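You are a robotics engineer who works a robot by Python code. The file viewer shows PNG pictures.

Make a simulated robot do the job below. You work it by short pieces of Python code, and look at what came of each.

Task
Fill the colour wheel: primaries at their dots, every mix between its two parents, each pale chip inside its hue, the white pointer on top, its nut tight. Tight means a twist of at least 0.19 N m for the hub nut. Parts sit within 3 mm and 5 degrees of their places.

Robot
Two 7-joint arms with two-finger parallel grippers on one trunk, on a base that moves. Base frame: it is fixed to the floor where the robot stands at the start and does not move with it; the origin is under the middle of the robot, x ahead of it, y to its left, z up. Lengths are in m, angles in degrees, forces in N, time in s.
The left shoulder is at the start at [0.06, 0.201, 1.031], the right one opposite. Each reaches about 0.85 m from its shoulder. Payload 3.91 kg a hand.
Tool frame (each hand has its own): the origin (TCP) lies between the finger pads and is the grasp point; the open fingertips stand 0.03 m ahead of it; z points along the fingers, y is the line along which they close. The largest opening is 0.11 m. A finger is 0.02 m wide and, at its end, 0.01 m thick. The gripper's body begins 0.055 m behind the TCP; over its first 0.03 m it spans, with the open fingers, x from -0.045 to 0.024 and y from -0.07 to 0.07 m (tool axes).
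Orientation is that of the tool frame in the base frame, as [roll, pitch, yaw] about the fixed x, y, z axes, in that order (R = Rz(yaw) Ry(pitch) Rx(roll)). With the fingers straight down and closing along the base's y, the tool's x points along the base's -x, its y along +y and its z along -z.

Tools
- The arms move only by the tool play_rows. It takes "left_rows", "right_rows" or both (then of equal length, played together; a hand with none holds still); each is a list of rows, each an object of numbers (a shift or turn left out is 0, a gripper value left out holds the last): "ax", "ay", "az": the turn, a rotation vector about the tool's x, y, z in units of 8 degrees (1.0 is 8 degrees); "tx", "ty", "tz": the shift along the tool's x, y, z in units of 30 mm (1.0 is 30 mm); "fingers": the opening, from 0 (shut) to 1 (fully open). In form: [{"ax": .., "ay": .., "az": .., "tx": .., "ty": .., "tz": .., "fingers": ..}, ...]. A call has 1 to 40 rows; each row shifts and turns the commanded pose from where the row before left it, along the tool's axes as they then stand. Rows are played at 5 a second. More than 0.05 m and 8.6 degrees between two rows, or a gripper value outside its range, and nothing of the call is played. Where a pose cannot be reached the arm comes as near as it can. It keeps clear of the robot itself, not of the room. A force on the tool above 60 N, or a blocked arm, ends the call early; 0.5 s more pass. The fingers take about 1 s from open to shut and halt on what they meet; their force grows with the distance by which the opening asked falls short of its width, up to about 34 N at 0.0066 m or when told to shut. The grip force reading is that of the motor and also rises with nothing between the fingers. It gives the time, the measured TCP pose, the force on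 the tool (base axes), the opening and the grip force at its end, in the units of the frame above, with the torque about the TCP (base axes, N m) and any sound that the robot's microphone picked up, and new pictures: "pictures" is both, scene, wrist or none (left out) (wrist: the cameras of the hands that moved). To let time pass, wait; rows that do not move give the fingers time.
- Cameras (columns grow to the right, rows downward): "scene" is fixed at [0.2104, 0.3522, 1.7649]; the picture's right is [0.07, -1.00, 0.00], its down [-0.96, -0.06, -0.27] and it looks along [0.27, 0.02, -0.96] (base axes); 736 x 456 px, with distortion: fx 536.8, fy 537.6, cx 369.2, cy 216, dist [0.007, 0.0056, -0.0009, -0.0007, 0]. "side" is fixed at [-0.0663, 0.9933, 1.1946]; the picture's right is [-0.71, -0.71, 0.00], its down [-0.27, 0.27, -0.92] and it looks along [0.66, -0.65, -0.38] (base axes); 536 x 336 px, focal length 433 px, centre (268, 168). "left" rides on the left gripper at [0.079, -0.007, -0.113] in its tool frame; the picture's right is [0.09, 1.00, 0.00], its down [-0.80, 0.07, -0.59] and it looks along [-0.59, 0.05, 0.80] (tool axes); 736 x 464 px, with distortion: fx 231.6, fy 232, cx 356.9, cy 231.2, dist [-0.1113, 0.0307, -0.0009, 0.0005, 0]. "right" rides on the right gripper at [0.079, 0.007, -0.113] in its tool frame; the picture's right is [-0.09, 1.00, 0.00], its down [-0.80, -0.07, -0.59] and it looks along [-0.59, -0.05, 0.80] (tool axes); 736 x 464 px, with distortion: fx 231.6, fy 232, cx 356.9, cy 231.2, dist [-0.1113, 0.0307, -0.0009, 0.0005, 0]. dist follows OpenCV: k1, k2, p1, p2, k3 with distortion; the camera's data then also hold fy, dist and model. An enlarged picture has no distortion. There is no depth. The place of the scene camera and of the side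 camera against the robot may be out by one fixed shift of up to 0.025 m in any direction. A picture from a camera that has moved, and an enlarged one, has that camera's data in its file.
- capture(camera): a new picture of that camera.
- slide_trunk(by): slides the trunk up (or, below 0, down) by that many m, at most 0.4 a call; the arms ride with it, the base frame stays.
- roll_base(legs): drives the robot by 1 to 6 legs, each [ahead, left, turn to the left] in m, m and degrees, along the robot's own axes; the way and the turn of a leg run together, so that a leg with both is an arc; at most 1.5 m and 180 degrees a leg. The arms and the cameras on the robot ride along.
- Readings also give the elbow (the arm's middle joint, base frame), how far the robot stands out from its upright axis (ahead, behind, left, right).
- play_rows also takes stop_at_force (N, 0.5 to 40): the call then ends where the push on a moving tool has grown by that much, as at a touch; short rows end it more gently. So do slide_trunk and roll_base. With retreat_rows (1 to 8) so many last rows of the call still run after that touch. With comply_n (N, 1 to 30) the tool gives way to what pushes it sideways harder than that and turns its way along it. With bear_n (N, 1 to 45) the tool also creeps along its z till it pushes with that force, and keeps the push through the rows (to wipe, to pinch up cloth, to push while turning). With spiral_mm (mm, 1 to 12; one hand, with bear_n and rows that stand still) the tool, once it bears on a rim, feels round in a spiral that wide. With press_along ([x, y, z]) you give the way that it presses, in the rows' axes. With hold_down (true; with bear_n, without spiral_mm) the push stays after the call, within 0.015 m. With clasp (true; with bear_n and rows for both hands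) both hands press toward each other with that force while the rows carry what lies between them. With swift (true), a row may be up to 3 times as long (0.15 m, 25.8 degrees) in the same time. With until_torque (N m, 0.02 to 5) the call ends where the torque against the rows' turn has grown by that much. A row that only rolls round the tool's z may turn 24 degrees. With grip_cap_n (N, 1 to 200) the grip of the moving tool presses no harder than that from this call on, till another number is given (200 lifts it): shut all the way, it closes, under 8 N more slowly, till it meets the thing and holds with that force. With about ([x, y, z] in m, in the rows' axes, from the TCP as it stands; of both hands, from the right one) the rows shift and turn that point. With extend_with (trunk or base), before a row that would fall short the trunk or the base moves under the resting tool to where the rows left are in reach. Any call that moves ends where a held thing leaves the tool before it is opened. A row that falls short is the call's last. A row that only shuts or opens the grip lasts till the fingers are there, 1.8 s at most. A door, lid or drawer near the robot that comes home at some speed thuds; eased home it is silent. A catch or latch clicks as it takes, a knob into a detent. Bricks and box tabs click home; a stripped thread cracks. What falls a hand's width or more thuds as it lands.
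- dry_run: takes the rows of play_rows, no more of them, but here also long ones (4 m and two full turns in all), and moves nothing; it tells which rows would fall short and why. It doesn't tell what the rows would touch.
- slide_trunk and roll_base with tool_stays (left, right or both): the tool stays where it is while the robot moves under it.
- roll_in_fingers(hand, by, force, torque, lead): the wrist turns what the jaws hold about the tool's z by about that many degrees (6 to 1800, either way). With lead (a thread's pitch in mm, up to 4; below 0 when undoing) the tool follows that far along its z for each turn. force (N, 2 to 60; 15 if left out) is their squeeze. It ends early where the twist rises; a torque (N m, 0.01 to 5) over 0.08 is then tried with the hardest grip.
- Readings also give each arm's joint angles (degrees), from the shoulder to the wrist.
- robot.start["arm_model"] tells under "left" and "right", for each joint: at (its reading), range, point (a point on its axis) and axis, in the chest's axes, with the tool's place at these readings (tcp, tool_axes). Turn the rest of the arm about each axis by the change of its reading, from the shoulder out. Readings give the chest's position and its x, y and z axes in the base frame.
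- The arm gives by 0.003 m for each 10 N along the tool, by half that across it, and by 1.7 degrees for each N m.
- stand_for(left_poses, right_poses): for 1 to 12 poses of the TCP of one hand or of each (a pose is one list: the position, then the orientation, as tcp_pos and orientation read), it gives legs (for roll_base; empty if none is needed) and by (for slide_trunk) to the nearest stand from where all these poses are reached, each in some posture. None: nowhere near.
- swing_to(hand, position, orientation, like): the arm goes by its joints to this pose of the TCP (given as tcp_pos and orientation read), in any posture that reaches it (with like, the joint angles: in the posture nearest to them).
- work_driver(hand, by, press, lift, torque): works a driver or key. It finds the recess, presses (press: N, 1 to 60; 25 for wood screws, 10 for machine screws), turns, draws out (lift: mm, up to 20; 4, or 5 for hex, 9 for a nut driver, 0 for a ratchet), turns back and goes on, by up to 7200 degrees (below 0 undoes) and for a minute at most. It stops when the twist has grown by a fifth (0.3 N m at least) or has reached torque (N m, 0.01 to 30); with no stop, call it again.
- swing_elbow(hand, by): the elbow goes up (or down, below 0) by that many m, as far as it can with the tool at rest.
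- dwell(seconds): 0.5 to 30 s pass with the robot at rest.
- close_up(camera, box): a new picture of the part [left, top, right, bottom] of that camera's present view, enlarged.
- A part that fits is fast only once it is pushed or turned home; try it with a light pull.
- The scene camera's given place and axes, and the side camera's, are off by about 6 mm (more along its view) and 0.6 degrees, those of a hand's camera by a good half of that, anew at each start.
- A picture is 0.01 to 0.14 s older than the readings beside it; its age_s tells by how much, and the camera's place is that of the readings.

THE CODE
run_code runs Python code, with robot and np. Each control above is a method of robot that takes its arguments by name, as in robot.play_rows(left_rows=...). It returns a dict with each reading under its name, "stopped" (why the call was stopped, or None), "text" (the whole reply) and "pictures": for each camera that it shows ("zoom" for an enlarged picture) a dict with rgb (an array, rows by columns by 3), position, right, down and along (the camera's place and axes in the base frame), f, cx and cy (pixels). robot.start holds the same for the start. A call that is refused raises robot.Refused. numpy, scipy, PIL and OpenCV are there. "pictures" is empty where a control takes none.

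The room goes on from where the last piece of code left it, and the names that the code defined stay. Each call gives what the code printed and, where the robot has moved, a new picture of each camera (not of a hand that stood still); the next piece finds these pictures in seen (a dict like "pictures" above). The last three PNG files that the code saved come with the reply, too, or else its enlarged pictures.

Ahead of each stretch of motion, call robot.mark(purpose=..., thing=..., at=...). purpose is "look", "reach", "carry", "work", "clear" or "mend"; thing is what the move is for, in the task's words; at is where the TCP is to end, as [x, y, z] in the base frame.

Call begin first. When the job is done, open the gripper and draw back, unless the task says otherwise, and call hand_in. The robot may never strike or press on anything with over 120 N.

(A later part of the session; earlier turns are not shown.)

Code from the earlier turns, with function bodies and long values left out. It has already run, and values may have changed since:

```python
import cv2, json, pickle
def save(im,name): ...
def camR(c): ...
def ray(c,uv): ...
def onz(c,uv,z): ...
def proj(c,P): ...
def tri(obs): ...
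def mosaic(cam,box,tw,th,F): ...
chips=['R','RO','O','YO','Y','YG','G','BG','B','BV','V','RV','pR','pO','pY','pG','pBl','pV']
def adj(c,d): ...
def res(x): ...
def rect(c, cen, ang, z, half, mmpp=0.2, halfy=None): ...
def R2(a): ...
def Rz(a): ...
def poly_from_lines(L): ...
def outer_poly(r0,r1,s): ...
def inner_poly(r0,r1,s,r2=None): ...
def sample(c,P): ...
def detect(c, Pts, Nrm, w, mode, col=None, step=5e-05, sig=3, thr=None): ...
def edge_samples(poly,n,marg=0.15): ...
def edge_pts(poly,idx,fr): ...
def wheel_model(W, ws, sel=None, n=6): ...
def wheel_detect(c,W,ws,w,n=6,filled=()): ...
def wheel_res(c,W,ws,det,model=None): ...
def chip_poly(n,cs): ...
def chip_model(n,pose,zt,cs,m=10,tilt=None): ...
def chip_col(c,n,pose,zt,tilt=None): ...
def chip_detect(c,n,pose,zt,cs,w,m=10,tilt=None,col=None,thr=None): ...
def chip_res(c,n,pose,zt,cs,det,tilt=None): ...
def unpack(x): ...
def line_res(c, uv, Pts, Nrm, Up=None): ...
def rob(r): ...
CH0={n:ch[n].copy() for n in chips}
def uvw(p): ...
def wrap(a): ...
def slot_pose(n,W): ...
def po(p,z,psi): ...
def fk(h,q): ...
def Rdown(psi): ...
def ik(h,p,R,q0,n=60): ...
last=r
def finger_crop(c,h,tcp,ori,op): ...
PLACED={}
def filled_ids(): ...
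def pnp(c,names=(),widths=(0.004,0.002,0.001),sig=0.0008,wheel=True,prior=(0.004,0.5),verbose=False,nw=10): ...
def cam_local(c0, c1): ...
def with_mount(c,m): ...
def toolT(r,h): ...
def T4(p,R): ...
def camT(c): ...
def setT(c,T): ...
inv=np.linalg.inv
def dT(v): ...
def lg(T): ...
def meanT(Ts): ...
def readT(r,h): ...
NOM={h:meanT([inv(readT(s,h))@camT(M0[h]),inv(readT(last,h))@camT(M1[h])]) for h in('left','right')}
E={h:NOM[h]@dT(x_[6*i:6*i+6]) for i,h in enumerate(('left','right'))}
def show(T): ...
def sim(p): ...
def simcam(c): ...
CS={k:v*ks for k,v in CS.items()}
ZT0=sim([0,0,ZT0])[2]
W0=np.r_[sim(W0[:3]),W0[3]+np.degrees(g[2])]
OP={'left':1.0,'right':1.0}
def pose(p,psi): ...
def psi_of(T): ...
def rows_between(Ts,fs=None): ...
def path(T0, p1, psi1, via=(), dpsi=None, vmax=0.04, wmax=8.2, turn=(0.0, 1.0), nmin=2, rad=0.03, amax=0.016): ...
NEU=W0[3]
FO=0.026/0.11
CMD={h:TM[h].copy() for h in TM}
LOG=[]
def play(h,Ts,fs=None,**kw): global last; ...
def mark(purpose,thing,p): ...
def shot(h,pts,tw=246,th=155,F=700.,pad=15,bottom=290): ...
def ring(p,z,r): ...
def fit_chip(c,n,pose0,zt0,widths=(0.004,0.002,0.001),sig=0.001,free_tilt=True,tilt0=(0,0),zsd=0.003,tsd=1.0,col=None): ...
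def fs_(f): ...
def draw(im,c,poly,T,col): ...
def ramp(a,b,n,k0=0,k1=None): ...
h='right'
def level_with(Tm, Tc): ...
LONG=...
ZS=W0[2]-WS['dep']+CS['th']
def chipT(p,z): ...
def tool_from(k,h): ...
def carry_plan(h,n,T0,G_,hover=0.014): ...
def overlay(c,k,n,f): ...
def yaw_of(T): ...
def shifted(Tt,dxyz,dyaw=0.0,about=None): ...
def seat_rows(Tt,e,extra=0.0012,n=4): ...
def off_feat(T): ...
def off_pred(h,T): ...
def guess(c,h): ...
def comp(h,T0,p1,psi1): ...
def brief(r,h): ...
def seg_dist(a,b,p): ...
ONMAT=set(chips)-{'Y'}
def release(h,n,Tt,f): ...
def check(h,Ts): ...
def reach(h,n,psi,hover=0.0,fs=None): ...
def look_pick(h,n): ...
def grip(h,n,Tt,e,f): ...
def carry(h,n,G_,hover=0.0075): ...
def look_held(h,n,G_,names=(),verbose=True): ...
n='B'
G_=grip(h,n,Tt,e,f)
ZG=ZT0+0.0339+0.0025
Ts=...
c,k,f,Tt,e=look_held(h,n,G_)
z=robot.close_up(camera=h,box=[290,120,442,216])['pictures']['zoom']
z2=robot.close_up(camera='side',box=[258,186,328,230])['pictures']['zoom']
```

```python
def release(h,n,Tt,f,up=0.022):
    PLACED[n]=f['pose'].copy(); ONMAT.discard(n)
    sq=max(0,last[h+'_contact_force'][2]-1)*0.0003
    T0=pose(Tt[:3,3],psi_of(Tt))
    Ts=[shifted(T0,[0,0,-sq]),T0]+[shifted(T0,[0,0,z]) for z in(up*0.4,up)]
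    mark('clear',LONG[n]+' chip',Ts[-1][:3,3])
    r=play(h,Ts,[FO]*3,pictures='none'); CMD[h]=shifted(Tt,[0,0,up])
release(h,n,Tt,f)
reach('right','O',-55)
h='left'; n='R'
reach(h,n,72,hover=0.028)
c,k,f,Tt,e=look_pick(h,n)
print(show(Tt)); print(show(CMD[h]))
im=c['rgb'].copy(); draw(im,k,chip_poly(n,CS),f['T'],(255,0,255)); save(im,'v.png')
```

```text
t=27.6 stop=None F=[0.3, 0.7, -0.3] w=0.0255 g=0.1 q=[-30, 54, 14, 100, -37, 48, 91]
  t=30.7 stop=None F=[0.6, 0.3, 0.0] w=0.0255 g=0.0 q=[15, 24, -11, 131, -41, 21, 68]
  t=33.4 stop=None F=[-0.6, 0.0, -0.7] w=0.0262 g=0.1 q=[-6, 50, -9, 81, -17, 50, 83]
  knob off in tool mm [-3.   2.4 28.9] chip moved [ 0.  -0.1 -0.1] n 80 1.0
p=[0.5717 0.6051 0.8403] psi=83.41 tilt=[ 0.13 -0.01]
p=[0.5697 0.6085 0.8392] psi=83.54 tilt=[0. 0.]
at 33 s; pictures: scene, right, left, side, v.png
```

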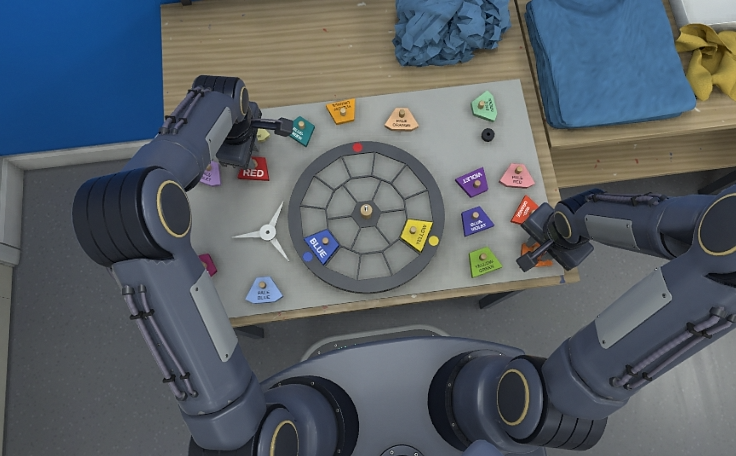

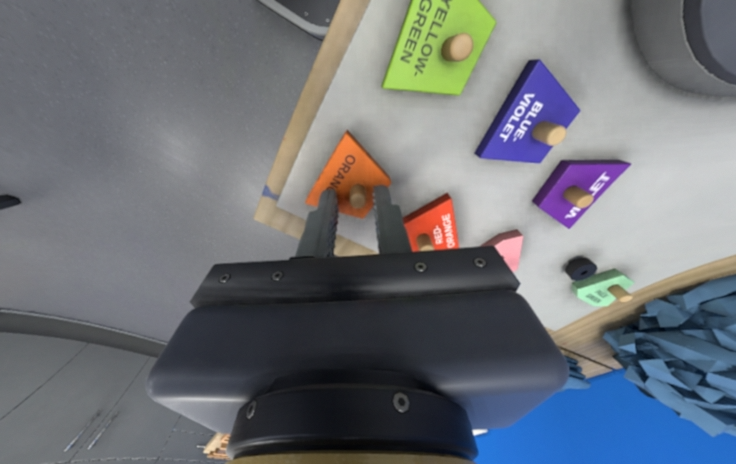

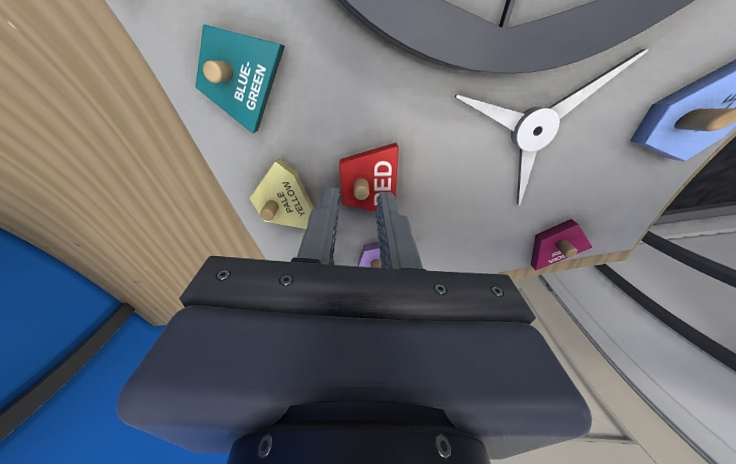

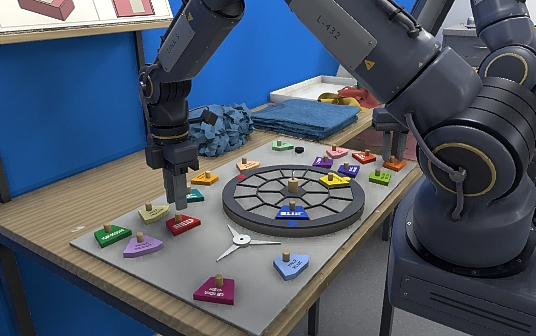

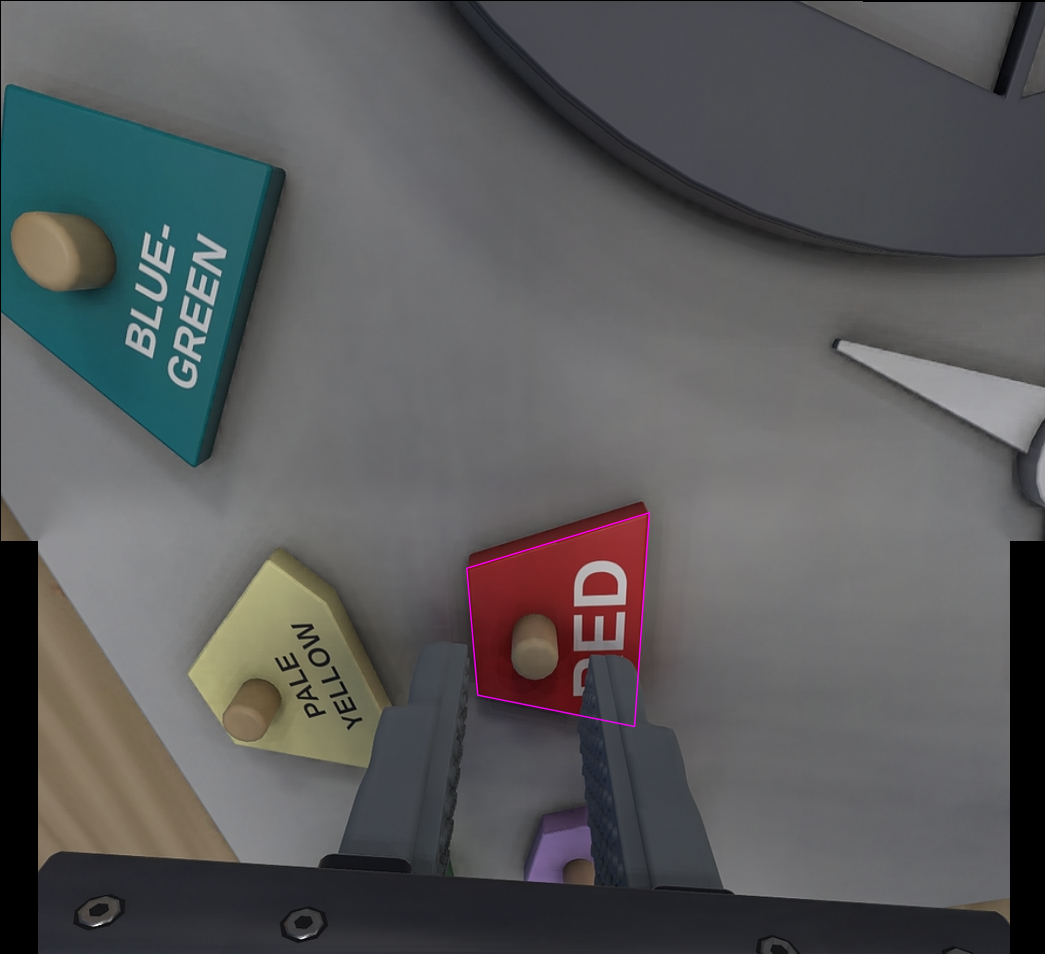

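```python
def grip(h,n,Tt,e,f):
    if np.linalg.norm(e[:2])>0.006: raise RuntimeError('far off')
    if abs(e[1])>0.0012 or abs(e[0])>0.003 or e[2]>0.002:
        m=max(1,int(np.ceil(abs(e[2])/0.010))); T1=Tt@T4(e,np.eye(3))
        Ts=[Tt]+[Tt@T4(e*[min(1,(i+1)/max(1,m-1))]*1*[1,1,0]+[0,0,e[2]*(i+1)/m],np.eye(3)) for i in range(m)]+[T1]; fs=[FO]*m+[0.0]
    else: Ts=[Tt,Tt]; fs=[0.0]
    r=play(h,Ts,fs,pictures='none')
    if not 0.009<r[h+'_gripper_width']<0.0125: raise RuntimeError('grip width')
    c=shot(h,ring(CH0[n],ZT0,0.042),tw=184,th=116,F=900.,pad=8)
    k=setT(c,CMD[h]@E[h]); f2=fit_chip(k,n,f['pose'],f['z'],widths=(0.003,0.0015,0.001))
    G_=inv(CMD[h])@f2['T']
    sq=max(0,r[h+'_contact_force'][2]-1.5)*0.0003
    CMD[h]=T4(CMD[h][:3,3]+[0,0,ZT0-f2['z']-sq],CMD[h][:3,:3])
    print('  in hand',(G_[:3,3]*1000).round(2),'turn at grip',round(wrap(f2['pose'][2]-f['pose'][2]),2),'tilt',np.degrees(f2['tilt']).round(2),f2['n'],round(f2['inl'],2))
    return G_
G_=grip(h,n,Tt,e,f)
Ts=carry(h,n,G_,hover=0.009)
c,k,f,Tt,e=look_held(h,n,G_)
save(overlay(c,k,n,f),'v.png')
```

```text
t=35.6 stop=None F=[0.3, -1.2, -0.3] w=0.0108 g=34.1 q=[-5, 54, -9, 81, -17, 47, 83]
  in hand [ 0.34 -0.13 35.26] turn at grip -0.07 tilt [-0.2  -0.05] 67 1.0
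  t=41.8 stop=None F=[-0.2, 0.0, -0.3] w=0.0108 g=34.0 q=[-8, 62, 26, 79, -49, 62, -43]
  err xyz mm, yaw [3.18 1.67 9.3  0.03] tilt [ 0.14 -0.02] n 68 1.0 pnp sd [0.15 0.18 0.17] slip [ 0.1 -0.1 -0.1]
at 42 s; pictures: scene, left, side, v.png
```

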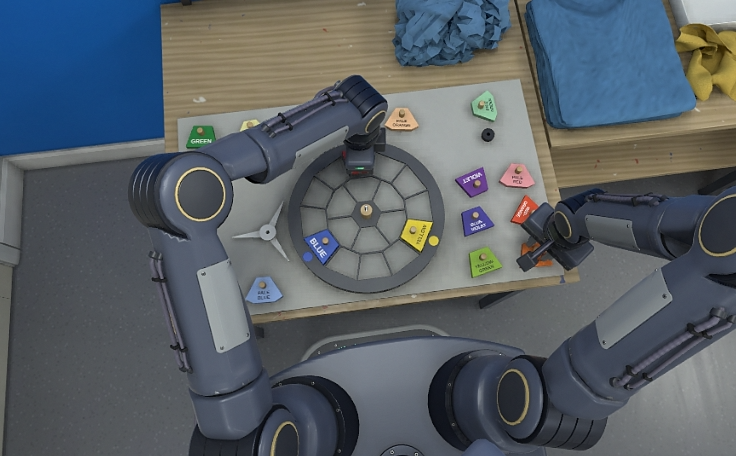

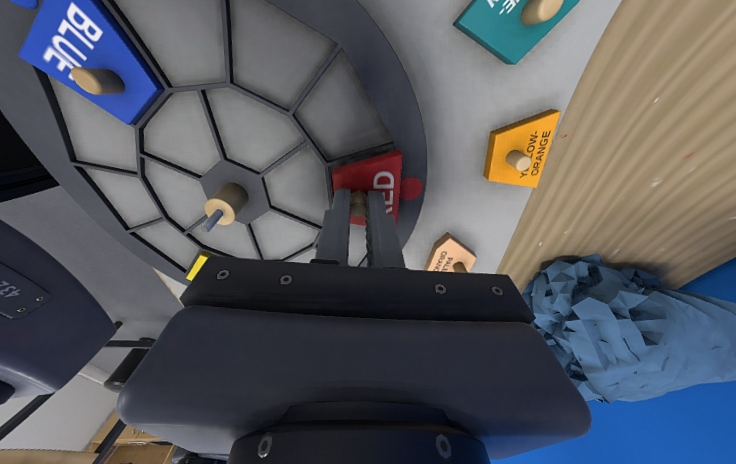

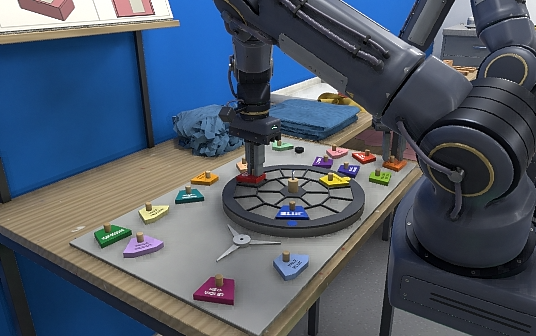

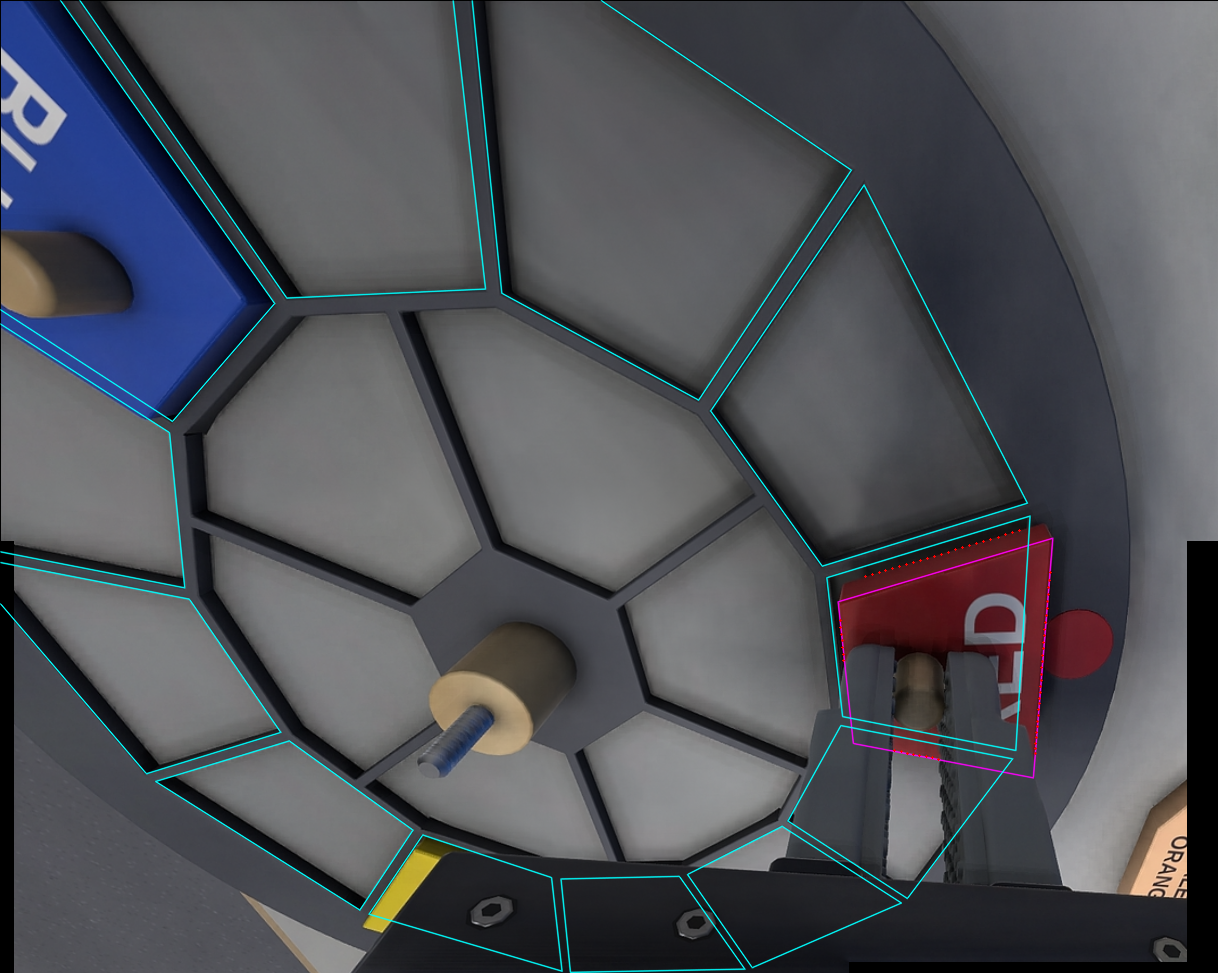

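```python
def seat_path(Tt,e,sq=0.0):
    # e: chip error (mm, mm, mm over the floor, deg); sq: how far the aim lies under the tool
    ex=np.array([-e[0],-e[1],0])/1000; z0=e[2]/1000; up=np.array([0,0,1.])
    T0=shifted(Tt,[0,0,-sq]); Ts=[T0]; big=np.hypot(e[0],e[1])>0.9
    zt=0.0060 if z0>0.0060 else (0.0050 if z0>0.003 else z0)
    if big: Ts.append(shifted(Tt,0.65*ex+up*(zt-z0)*(0.5 if zt<z0 else 1),-0.65*e[3]))
    Ts.append(shifted(Tt,ex+up*(zt-z0),-e[3]))
    for z in np.linspace(zt,-0.0010,4)[1:]: Ts.append(shifted(Tt,ex+up*(z-z0),-e[3]))
    return Ts
def seat(h,n,G_,Tt,e,tries=1,names=()):
    for i in range(tries):
        sq=max(0,last[h+'_contact_force'][2]-1.5)*0.0003
        r=play(h,seat_path(Tt,e,sq),stop_at_force=6,pictures='none')
        c,k,f,Tt,e=look_held(h,n,G_,names)
        if e[2]<1.3 and np.hypot(e[0],e[1])<1.3 and np.degrees(np.linalg.norm(f['tilt']))<1.5: return True,c,k,f,Tt,e
    return False,c,k,f,Tt,e
ok,c,k,f,Tt,e=seat(h,n,G_,Tt,e); print(ok)
save(overlay(c,k,n,f),'v.png')
```

```text
t=43.0 stop=None F=[0.2, 0.1, 2.9] w=0.0108 g=33.9 q=[-8, 63, 26, 80, -50, 60, -42]
  err xyz mm, yaw [-0.29 -0.77 -0.02  0.11] tilt [ 0.35 -0.09] n 68 1.0 pnp sd [0.16 0.19 0.18] slip [-0.5  0.   0.2]
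True
at 43 s; pictures: scene, left, side, v.png
```

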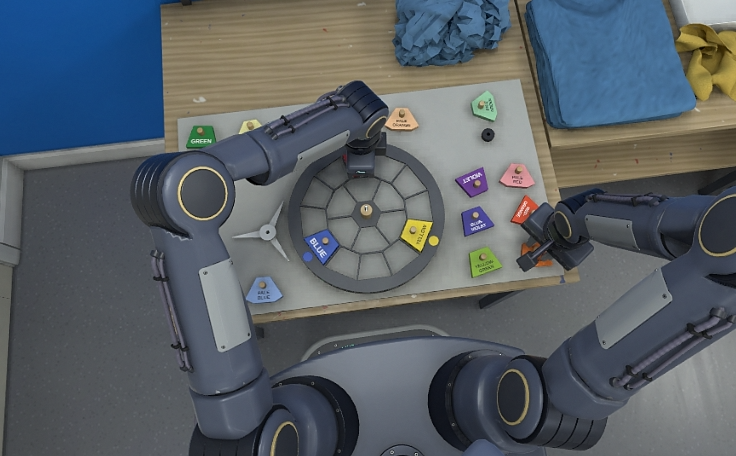

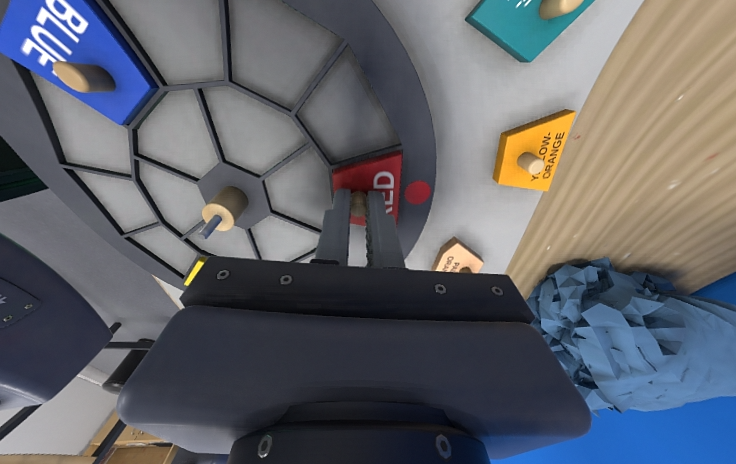

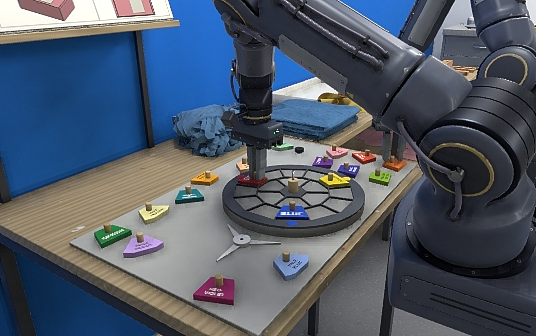

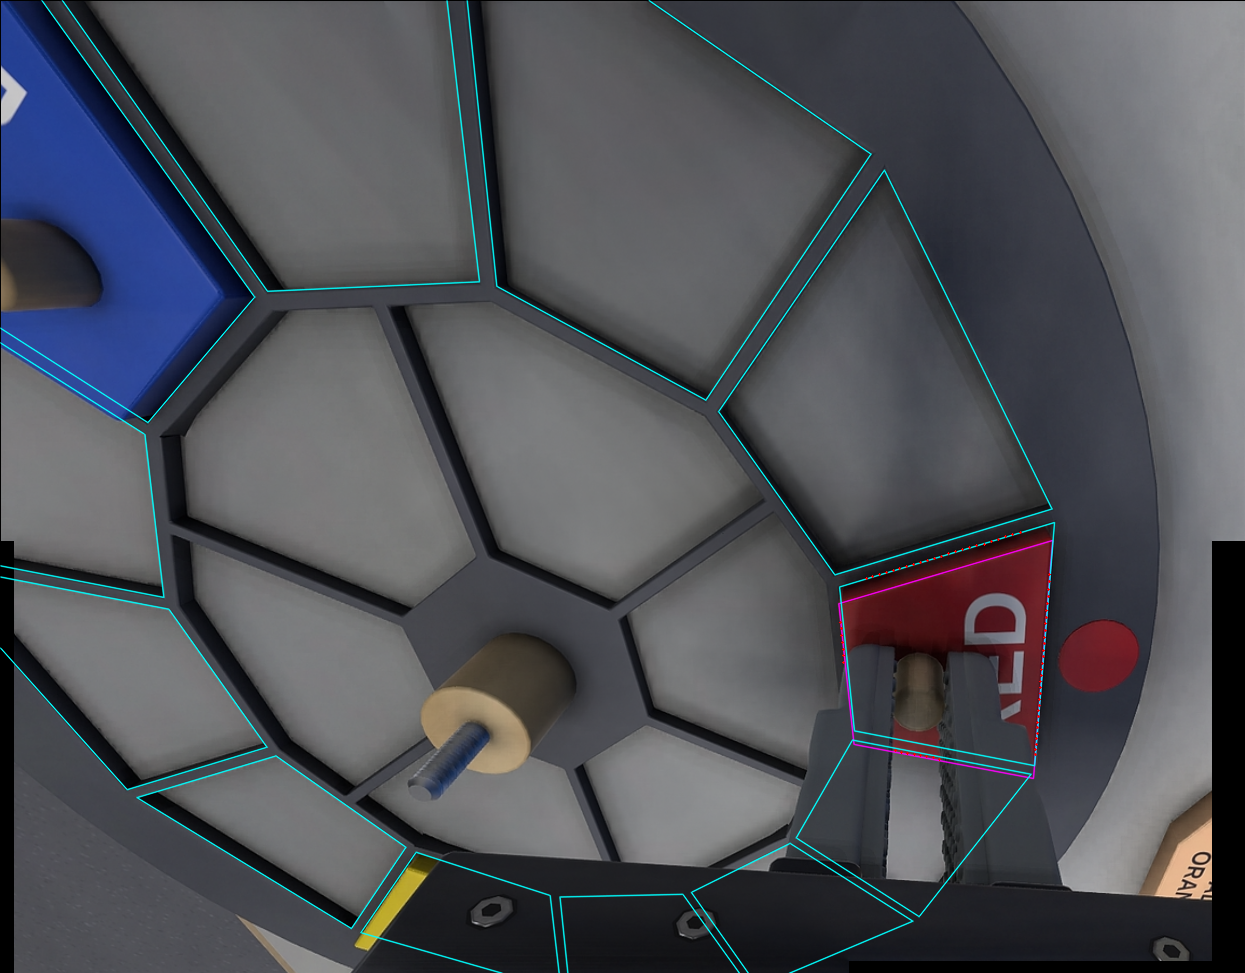

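```python
VIEWS=[(h,k)]
def pose_from(Tc): return np.array([Tc[0,3],Tc[1,3],yaw_of(Tc)])
def do_chip(h,n,psi=None,hover=0.009,names=()):
    global c,k,f,Tt,e,G_
    print('==',n)
    if psi is not None: reach(h,n,psi)
    c,k,f,Tt,e=look_pick(h,n)
    G_=grip(h,n,Tt,e,f); ONMAT.discard(n)
    carry(h,n,G_,hover=hover)
    c,k,f,Tt,e=look_held(h,n,G_,names)
    G_=inv(Tt)@f['T']; VIEWS.append((h,k))
    if np.hypot(e[0],e[1])>5 or abs(e[3])>4 or f['inl']<0.7: raise RuntimeError('check hover')
    ok,c,k,f,Tt,e=seat(h,n,G_,Tt,e,names=names)
    if not ok: save(overlay(c,k,n,f),'v.png'); raise RuntimeError('not seated')
    f['pose']=pose_from(Tt@G_)
    release(h,n,Tt,f)
f['pose']=pose_from(Tt@G_)
release(h,n,Tt,f)
n='G'; do_chip(h,n,-40)
reach('left','RV',25)
```

```text
t=44.5 stop=None F=[0.3, -0.4, 0.1] w=0.0258 g=0.0 q=[-8, 60, 27, 80, -48, 63, -43]
== G
  t=47.3 stop=None F=[0.2, -0.3, -0.6] w=0.0258 g=0.0 q=[16, 64, 16, 52, -37, 66, -34]
  knob off in tool mm [-1.6 -1.5  1.2] chip moved [-0.1  0.1  0. ] n 75 1.0
  t=48.4 stop=None F=[-0.6, 0.3, 0.8] w=0.0104 g=34.3 q=[16, 64, 16, 52, -38, 66, -34]
  in hand [-0.31  0.07 35.5 ] turn at grip 0.14 tilt [-0.16  0.27] 75 1.0
  t=51.8 stop=None F=[-0.3, 0.0, -0.5] w=0.0104 g=33.8 q=[-26, 46, 14, 118, -44, 39, 42]
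  err xyz mm, yaw [-1.25 -2.67  8.34  0.12] tilt [-0.09  0.24] n 75 1.0 pnp sd [0.28 0.33 0.34] slip [ 0. -0. -0.]
  t=53.2 stop=touch in row 4  F=[-0.2, 0.1, -0.2] w=0.0104 g=34.0 q=[-25, 46, 13, 118, -44, 38, 42]
  err xyz mm, yaw [ 0.7   0.57  4.91 -0.05] tilt [-0.02  0.16] n 75 1.0 pnp sd [0.29 0.33 0.34] slip [-0.1  0.1  0.1]
Traceback (most recent call last):
  File "code27", line 20, in <module>
    n='G'; do_chip(h,n,-40)
           ~~~~~~~^^^^^^^^^
  File "code27", line 15, in do_chip
    if not ok: save(overlay(c,k,n,f),'v.png'); raise RuntimeError('not seated')
                                               ^^^^^^^^^^^^^^^^^^^^^^^^^^^^^^^^
RuntimeError: not seated
at 53 s; pictures: scene, left, side, v.png
```

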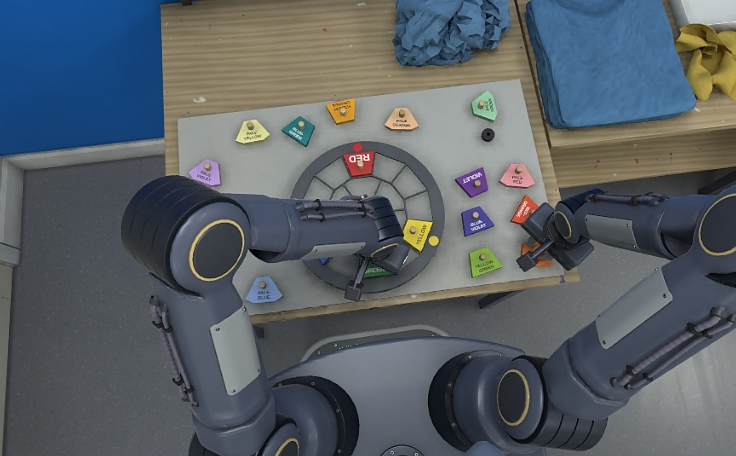

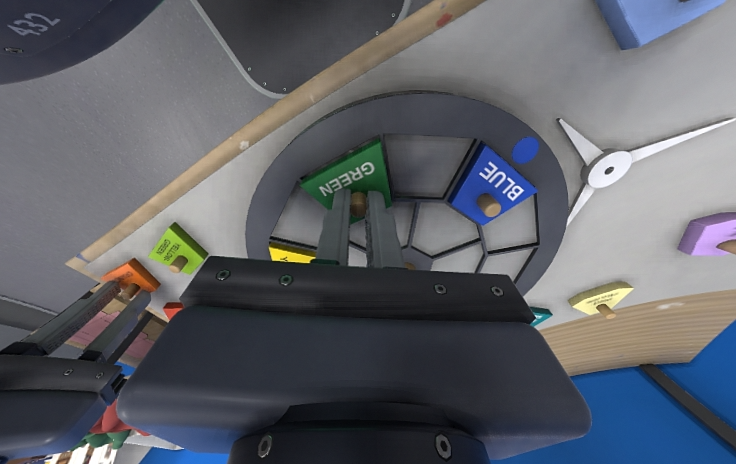

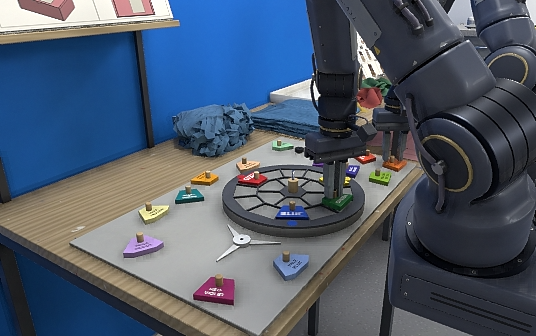

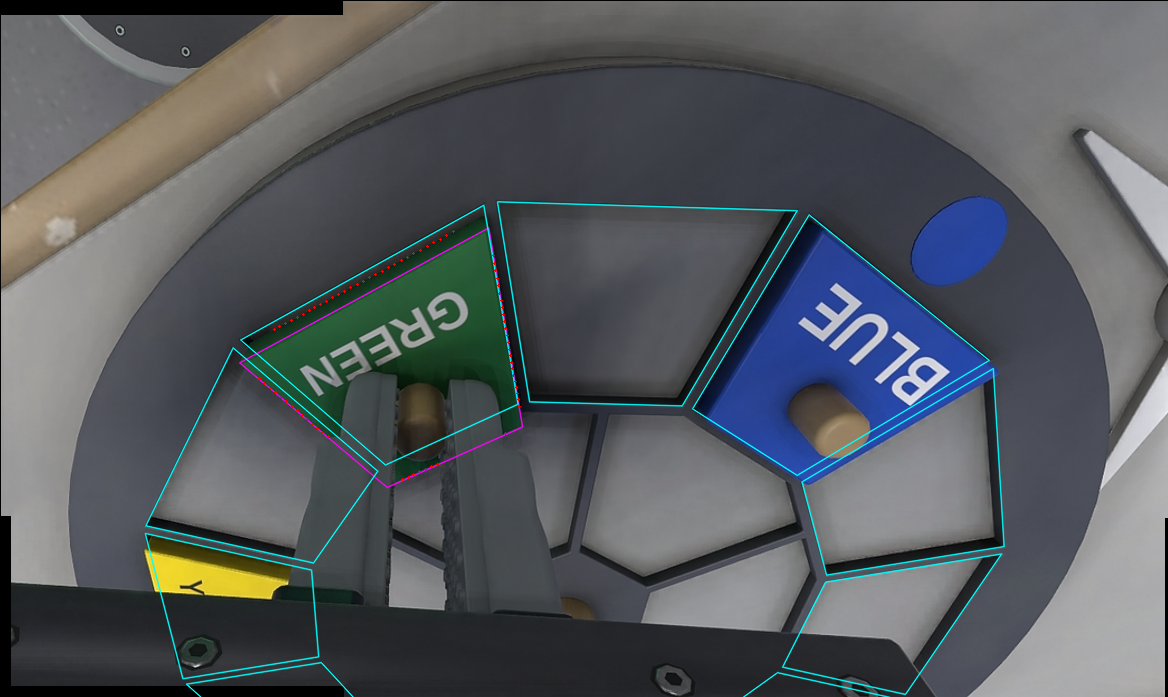

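```python
ok,c,k,f,Tt,e=seat(h,n,G_,Tt,e); print(ok)
if ok:
    f['pose']=pose_from(Tt@G_); release(h,n,Tt,f); reach('left','RV',25)
for l in LOG:
    Tm=l[2]@inv(E[l[0]]); Tg=l[1]@inv(NOM[l[0]])
    print(l[0],Tm[:3,3].round(3),round(psi_of(Tm)),'pnp-given',((Tm[:3,3]-Tg[:3,3])*1000).round(1),'pnp-cmd',((Tm[:3,3]-l[4][:3,3])*1000).round(1),'tilt',np.degrees(Tm[:2,2]).round(2))
```

```text
t=55.0 stop=touch in row 5  F=[0.0, -0.1, -1.1] w=0.0104 g=34.0 q=[-26, 47, 13, 118, -45, 38, 43]
  err xyz mm, yaw [ 0.34  0.15 -0.21 -0.01] tilt [0.08 0.1 ] n 75 1.0 pnp sd [0.26 0.31 0.32] slip [-0.9  0.4  0.7]
True
  t=56.5 stop=None F=[-0.9, -1.0, 0.2] w=0.0264 g=0.0 q=[-26, 44, 15, 118, -42, 41, 41]
  t=59.1 stop=None F=[-0.3, -0.3, 0.8] w=0.0263 g=0.0 q=[14, 30, -7, 120, -35, 27, 35]
right [0.711 0.221 0.842] -58 pnp-given [2.9 2.  0.6] pnp-cmd [ 1.8  1.1 -0.3] tilt [ 0.08 -0.15]
right [0.709 0.219 0.809] -58 pnp-given [3.2 1.  0. ] pnp-cmd [-0.6 -1.2  1.9] tilt [ 0.11 -0.08]
right [0.45  0.286 0.843] 94 pnp-given [ 2.1 -2.6  0.5] pnp-cmd [-0.1 -3.2  0.4] tilt [-0.04 -0.07]
right [0.45  0.289 0.836] 95 pnp-given [ 0.9 -3.1 -1.2] pnp-cmd [-0.2 -0.3  1.1] tilt [-0.11 -0.16]
right [0.45  0.289 0.829] 95 pnp-given [ 3.2 -2.3 -0.4] pnp-cmd [0.1 0.1 1.5] tilt [-0.15 -0.16]
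right [0.655 0.199 0.809] 56 pnp-given [ 1.  -2.9 -0.3] pnp-cmd [ 1.7 -1.8  1.7] tilt [0.39 0.6 ]
right [0.416 0.45  0.833] -8 pnp-given [0.7 0.7 0.2] pnp-cmd [-1.9  0.  -2.9] tilt [-0.23 -0.04]
right [0.418 0.45  0.829] -8 pnp-given [ 0.5  1.2 -0.7] pnp-cmd [-0.  -0.3  0.2] tilt [-0.17 -0.15]
left [0.572 0.605 0.84 ] 83 pnp-given [ 2.4 -2.7 -1.2] pnp-cmd [ 2.  -3.4  1.1] tilt [ 0.13 -0.01]
left [0.577 0.399 0.839] -86 pnp-given [ 1.4 -0.   0.2] pnp-cmd [3.4 1.5 0.2] tilt [-0.1   0.13]
left [0.574 0.397 0.83 ] -85 pnp-given [ 2.3  0.9 -0.8] pnp-cmd [-0.5 -0.3  1.3] tilt [-0.02  0.14]
left [0.628 0.726 0.813] -29 pnp-given [-0.4  0.  -1.1] pnp-cmd [-0.8  2.2  1.3] tilt [ 0.13 -0.08]
left [0.386 0.357 0.839] -22 pnp-given [ 0.1 -0.5 -0.2] pnp-cmd [-0.9 -2.7 -0.7] tilt [-0.48  0.11]
left [0.388 0.36  0.835] -22 pnp-given [ 0.5 -0.6 -0.7] pnp-cmd [0.6 0.5 6. ] tilt [-0.44  0.12]
left [0.387 0.359 0.831] -22 pnp-given [-0.3 -1.  -1. ] pnp-cmd [-0.5  0.2  1.4] tilt [-0.49  0.13]
at 59 s; pictures: scene, left, side, 245_zoom.png, 246_zoom.png, 247_zoom.png
```

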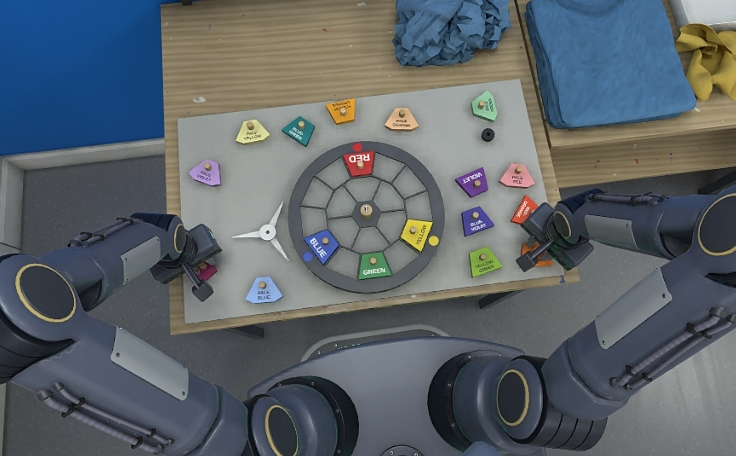

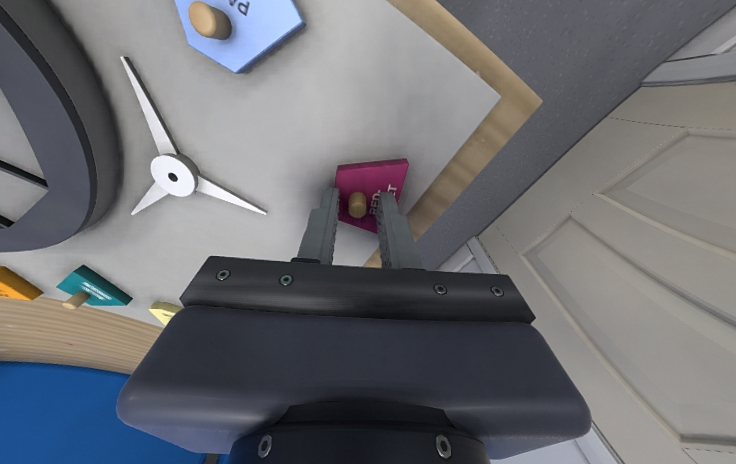

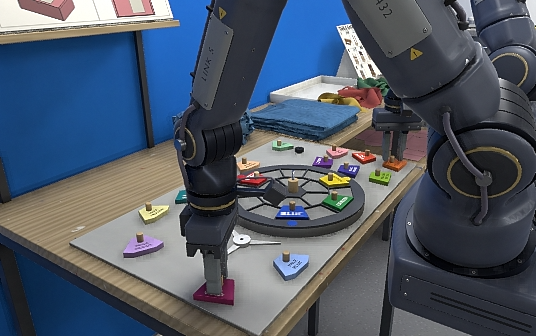

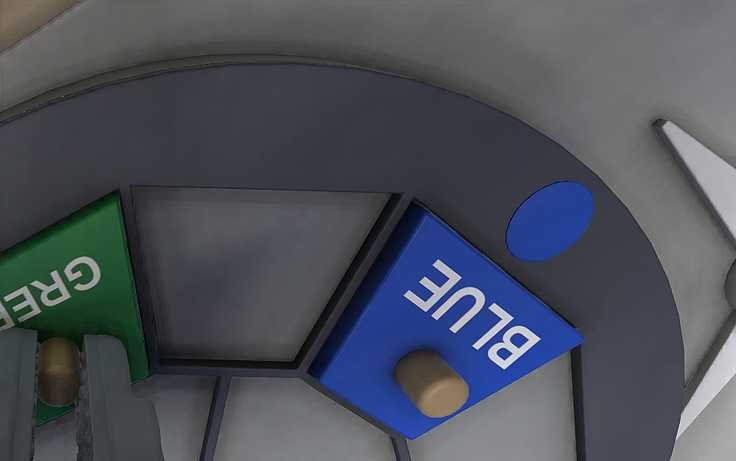

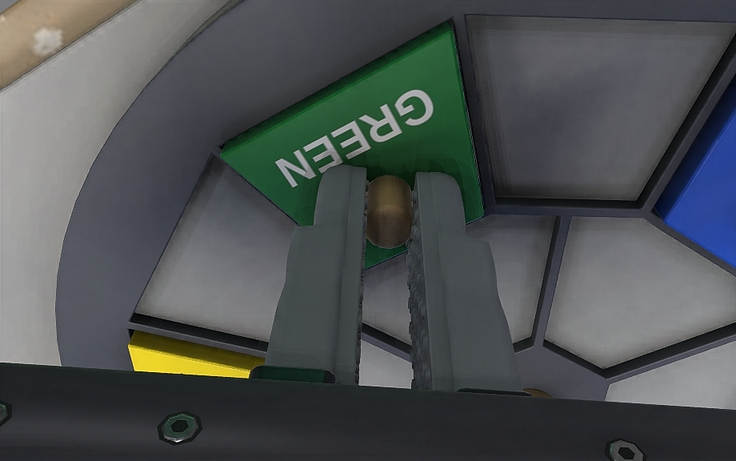

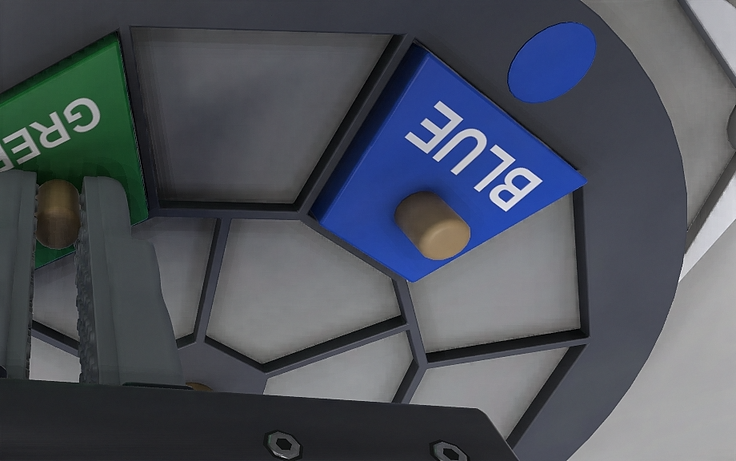

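```python
def tiny():
    save(np.zeros((8,8,3)),'v.png')
def do_chip(h,n,psi=None,hover=0.0095,names=()):
    global c,k,f,Tt,e,G_
    print('==',n); tiny()
    if psi is not None: reach(h,n,psi)
    c,k,f,Tt,e=look_pick(h,n)
    G_=grip(h,n,Tt,e,f); ONMAT.discard(n)
    carry(h,n,G_,hover=hover)
    c,k,f,Tt,e=look_held(h,n,G_,names)
    G_=inv(Tt)@f['T']; VIEWS.append((h,k))
    if np.hypot(e[0],e[1])>5 or abs(e[3])>4 or f['inl']<0.7: save(overlay(c,k,n,f),'v.png'); raise RuntimeError('check hover')
    finish(h,n,names)
def finish(h,n,names=()):
    global c,k,f,Tt,e,G_
    Rfree=Tt[:3,:3].copy()
    if np.hypot(e[0],e[1])>1.5 and e[2]>6:
        ex=np.array([-e[0],-e[1],0])/1000*0.9; dz=np.array([0,0,0.0058-e[2]/1000])
        play(h,[Tt,shifted(Tt,0.6*ex+0.4*dz,-0.6*e[3]),shifted(Tt,ex+dz,-e[3])],pictures='none')
        c,k,f,Tt,e=look_held(h,n,G_,names); Rfree=Tt[:3,:3].copy()
    ok,c,k,f,Tt,e=seat(h,n,G_,Tt,e,tries=2,names=names)
    if not ok: save(overlay(c,k,n,f),'v.png'); raise RuntimeError('not seated')
    f['pose']=pose_from(Tt@G_)
    Tr=T4(Tt[:3,3],Rz(psi_of(Tt)-psi_of(T4([0,0,0],Rfree)))@Rfree)
    release(h,n,Tr,f)
h='right'
n='O'; do_chip(h,n)
n='V'; do_chip(h,n,30)
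```

```text
== O
  knob off in tool mm [1.9 2.  2. ] chip moved [ 0.5 -0.1 -0.3] n 74 1.0
  t=60.5 stop=None F=[-0.2, -0.2, -0.1] w=0.0103 g=34.3 q=[14, 25, -11, 131, -41, 21, 69]
  in hand [ 1.16 -0.18 35.7 ] turn at grip 0.25 tilt [-0.18  0.03] 68 0.99
  t=65.1 stop=None F=[0.0, -0.7, -1.3] w=0.0103 g=33.9 q=[0, 49, 22, 99, -48, 52, -15]
  err xyz mm, yaw [ 0.06  2.71 10.29 -0.01] tilt [-0.12 -0.07] n 69 0.83 pnp sd [0.24 0.25 0.2 ] slip [ 0.2  0.  -0.1]
  t=65.8 stop=None F=[-0.3, 0.4, 0.0] w=0.0103 g=33.5 q=[0, 49, 21, 99, -48, 51, -15]
  err xyz mm, yaw [-0.04 -0.04  5.63  0.01] tilt [-0.09 -0.04] n 68 0.87 pnp sd [0.21 0.23 0.19] slip [ 0.1 -0.  -0.2]
  t=66.9 stop=None F=[0.3, -1.5, 5.0] w=0.0103 g=33.9 q=[0, 50, 21, 99, -49, 50, -14]
  err xyz mm, yaw [-0.03  0.93 -0.66  0.18] tilt [-0.02  0.07] n 70 0.97 pnp sd [0.21 0.22 0.19] slip [-0.8  0.3  0.8]
  t=68.0 stop=None F=[-0.8, -0.3, 0.3] w=0.0264 g=0.0 q=[0, 47, 22, 99, -47, 53, -16]
== V
  t=69.8 stop=None F=[0.4, 0.3, 0.4] w=0.0264 g=0.1 q=[13, 41, 11, 106, -44, 41, 2]
  knob off in tool mm [-1.7  2.5  0.1] chip moved [0.1 0.1 0. ] n 48 1.0
  t=70.7 stop=None F=[0.1, 0.6, -0.1] w=0.0107 g=34.4 q=[13, 41, 11, 106, -44, 41, 2]
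  in hand [ 0.6  -0.11 36.01] turn at grip -0.26 tilt [-0.06  0.1 ] 61 1.0
  t=73.9 stop=None F=[-0.6, 0.1, 0.1] w=0.0107 g=33.9 q=[-18, 64, 25, 82, -48, 59, -8]
  err xyz mm, yaw [-1.94  0.8   9.09  0.21] tilt [-0.02 -0.2 ] n 60 1.0 pnp sd [0.21 0.26 0.08] slip [ 0.4 -0.  -0.7]
  t=74.5 stop=None F=[-0.5, -0.5, -0.3] w=0.0107 g=33.9 q=[-18, 64, 25, 82, -48, 59, -8]
  err xyz mm, yaw [0.16 0.75 7.39 0.19] tilt [-0.11 -0.14] n 60 1.0 pnp sd [0.2  0.26 0.08] slip [ 0.1  0.  -0.3]
  t=75.7 stop=touch in row 4  F=[-0.2, -0.4, -0.2] w=0.0107 g=34.0 q=[-18, 64, 24, 82, -48, 59, -8]
  err xyz mm, yaw [-0.02  0.28  4.92  0.34] tilt [ 0.25 -0.09] n 59 1.0 pnp sd [0.2  0.25 0.08] slip [-0.1 -0.  -0.7]
  t=77.1 stop=touch in row 4  F=[0.5, -0.5, 0.4] w=0.0107 g=34.0 q=[-18, 64, 24, 82, -47, 59, -7]
  err xyz mm, yaw [ 0.58  0.27  4.43 -0.  ] tilt [ 0.18 -0.07] n 59 1.0 pnp sd [0.19 0.25 0.07] slip [-0.3 -0.  -0.6]
Traceback (most recent call last):
  File "code29", line 29, in <module>
    n='V'; do_chip(h,n,30)
           ~~~~~~~^^^^^^^^
  File "code29", line 14, in do_chip
    finish(h,n,names)
    ~~~~~~^^^^^^^^^^^
  File "code29", line 23, in finish
    if not ok: save(overlay(c,k,n,f),'v.png'); raise RuntimeError('not seated')
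                                               ^^^^^^^^^^^^^^^^^^^^^^^^^^^^^^^^
RuntimeError: not seated
at 77 s; pictures: scene, right, side, v.png
```

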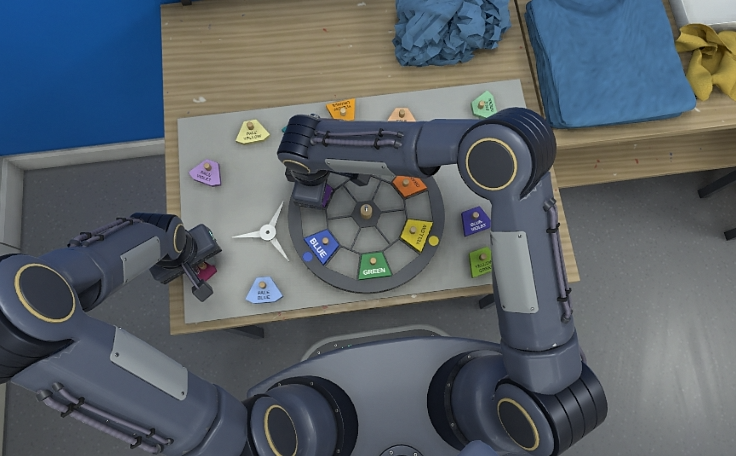

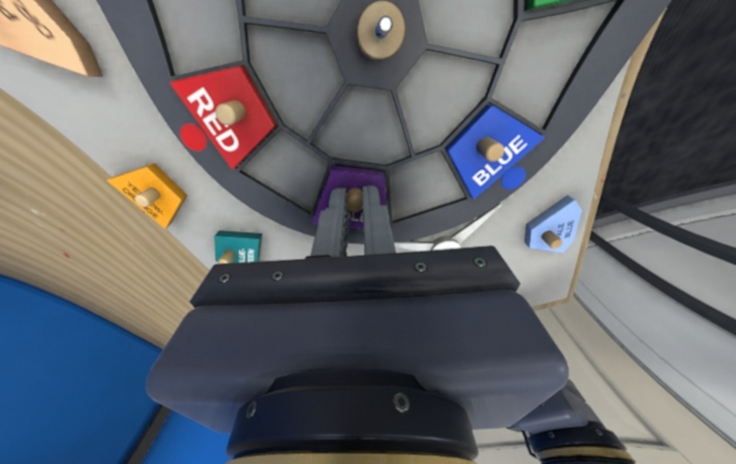

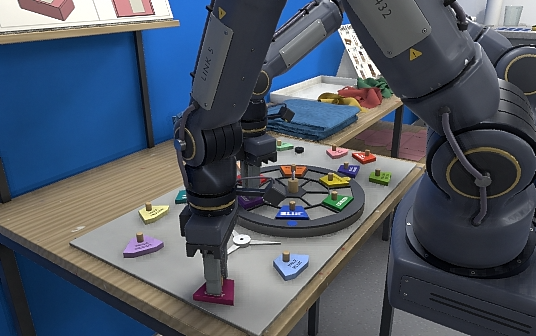

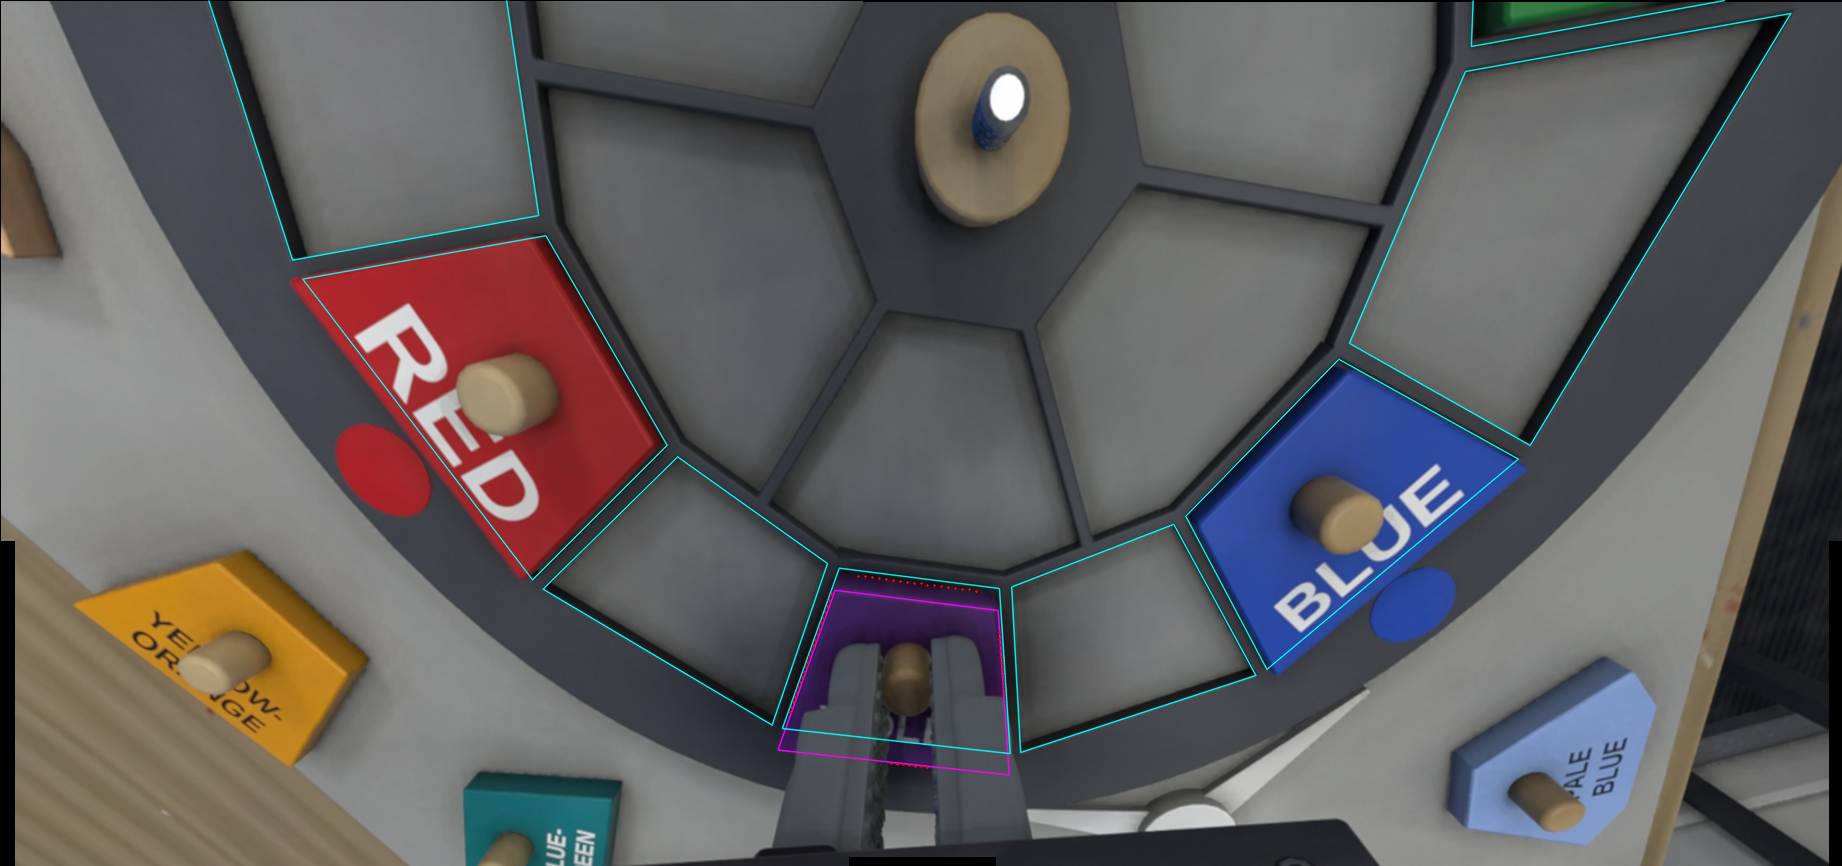

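```python
z=robot.close_up(camera=h,box=[292,156,414,233])['pictures']['zoom']
kz=setT(z,camT(k)); im=(255*(z['rgb']/255.)**0.55).astype(np.uint8); im=cv2.resize(im,None,fx=2,fy=2,interpolation=cv2.INTER_CUBIC)
k2=dict(kz); k2.update(f=kz['f']*2,cx=kz['cx']*2+0.5,cy=kz['cy']*2+0.5)
im2=im.copy(); sp=slot_pose(n,W0)
draw(im2,k2,chip_poly(n,CS),chipT(sp,W0[2]+CS['th']),(255,255,0)); draw(im2,k2,chip_poly(n,CS),chipT(sp,W0[2]),(0,255,0))
save(im2,'v.png')
z2=robot.close_up(camera='side',box=[222,180,292,224])['pictures']['zoom']; save((255*(z2['rgb']/255.)**0.6),'v2.png')
print(G_[:3,3],pose_from(Tt@G_)-sp,(Tt@G_)[2,3]-ZS)
```

```text
[ 0.001  -0.0002  0.0354] [ 0.0005  0.     -0.8239] 0.003832760081737052
at 77 s; pictures: v.png, v2.png
```

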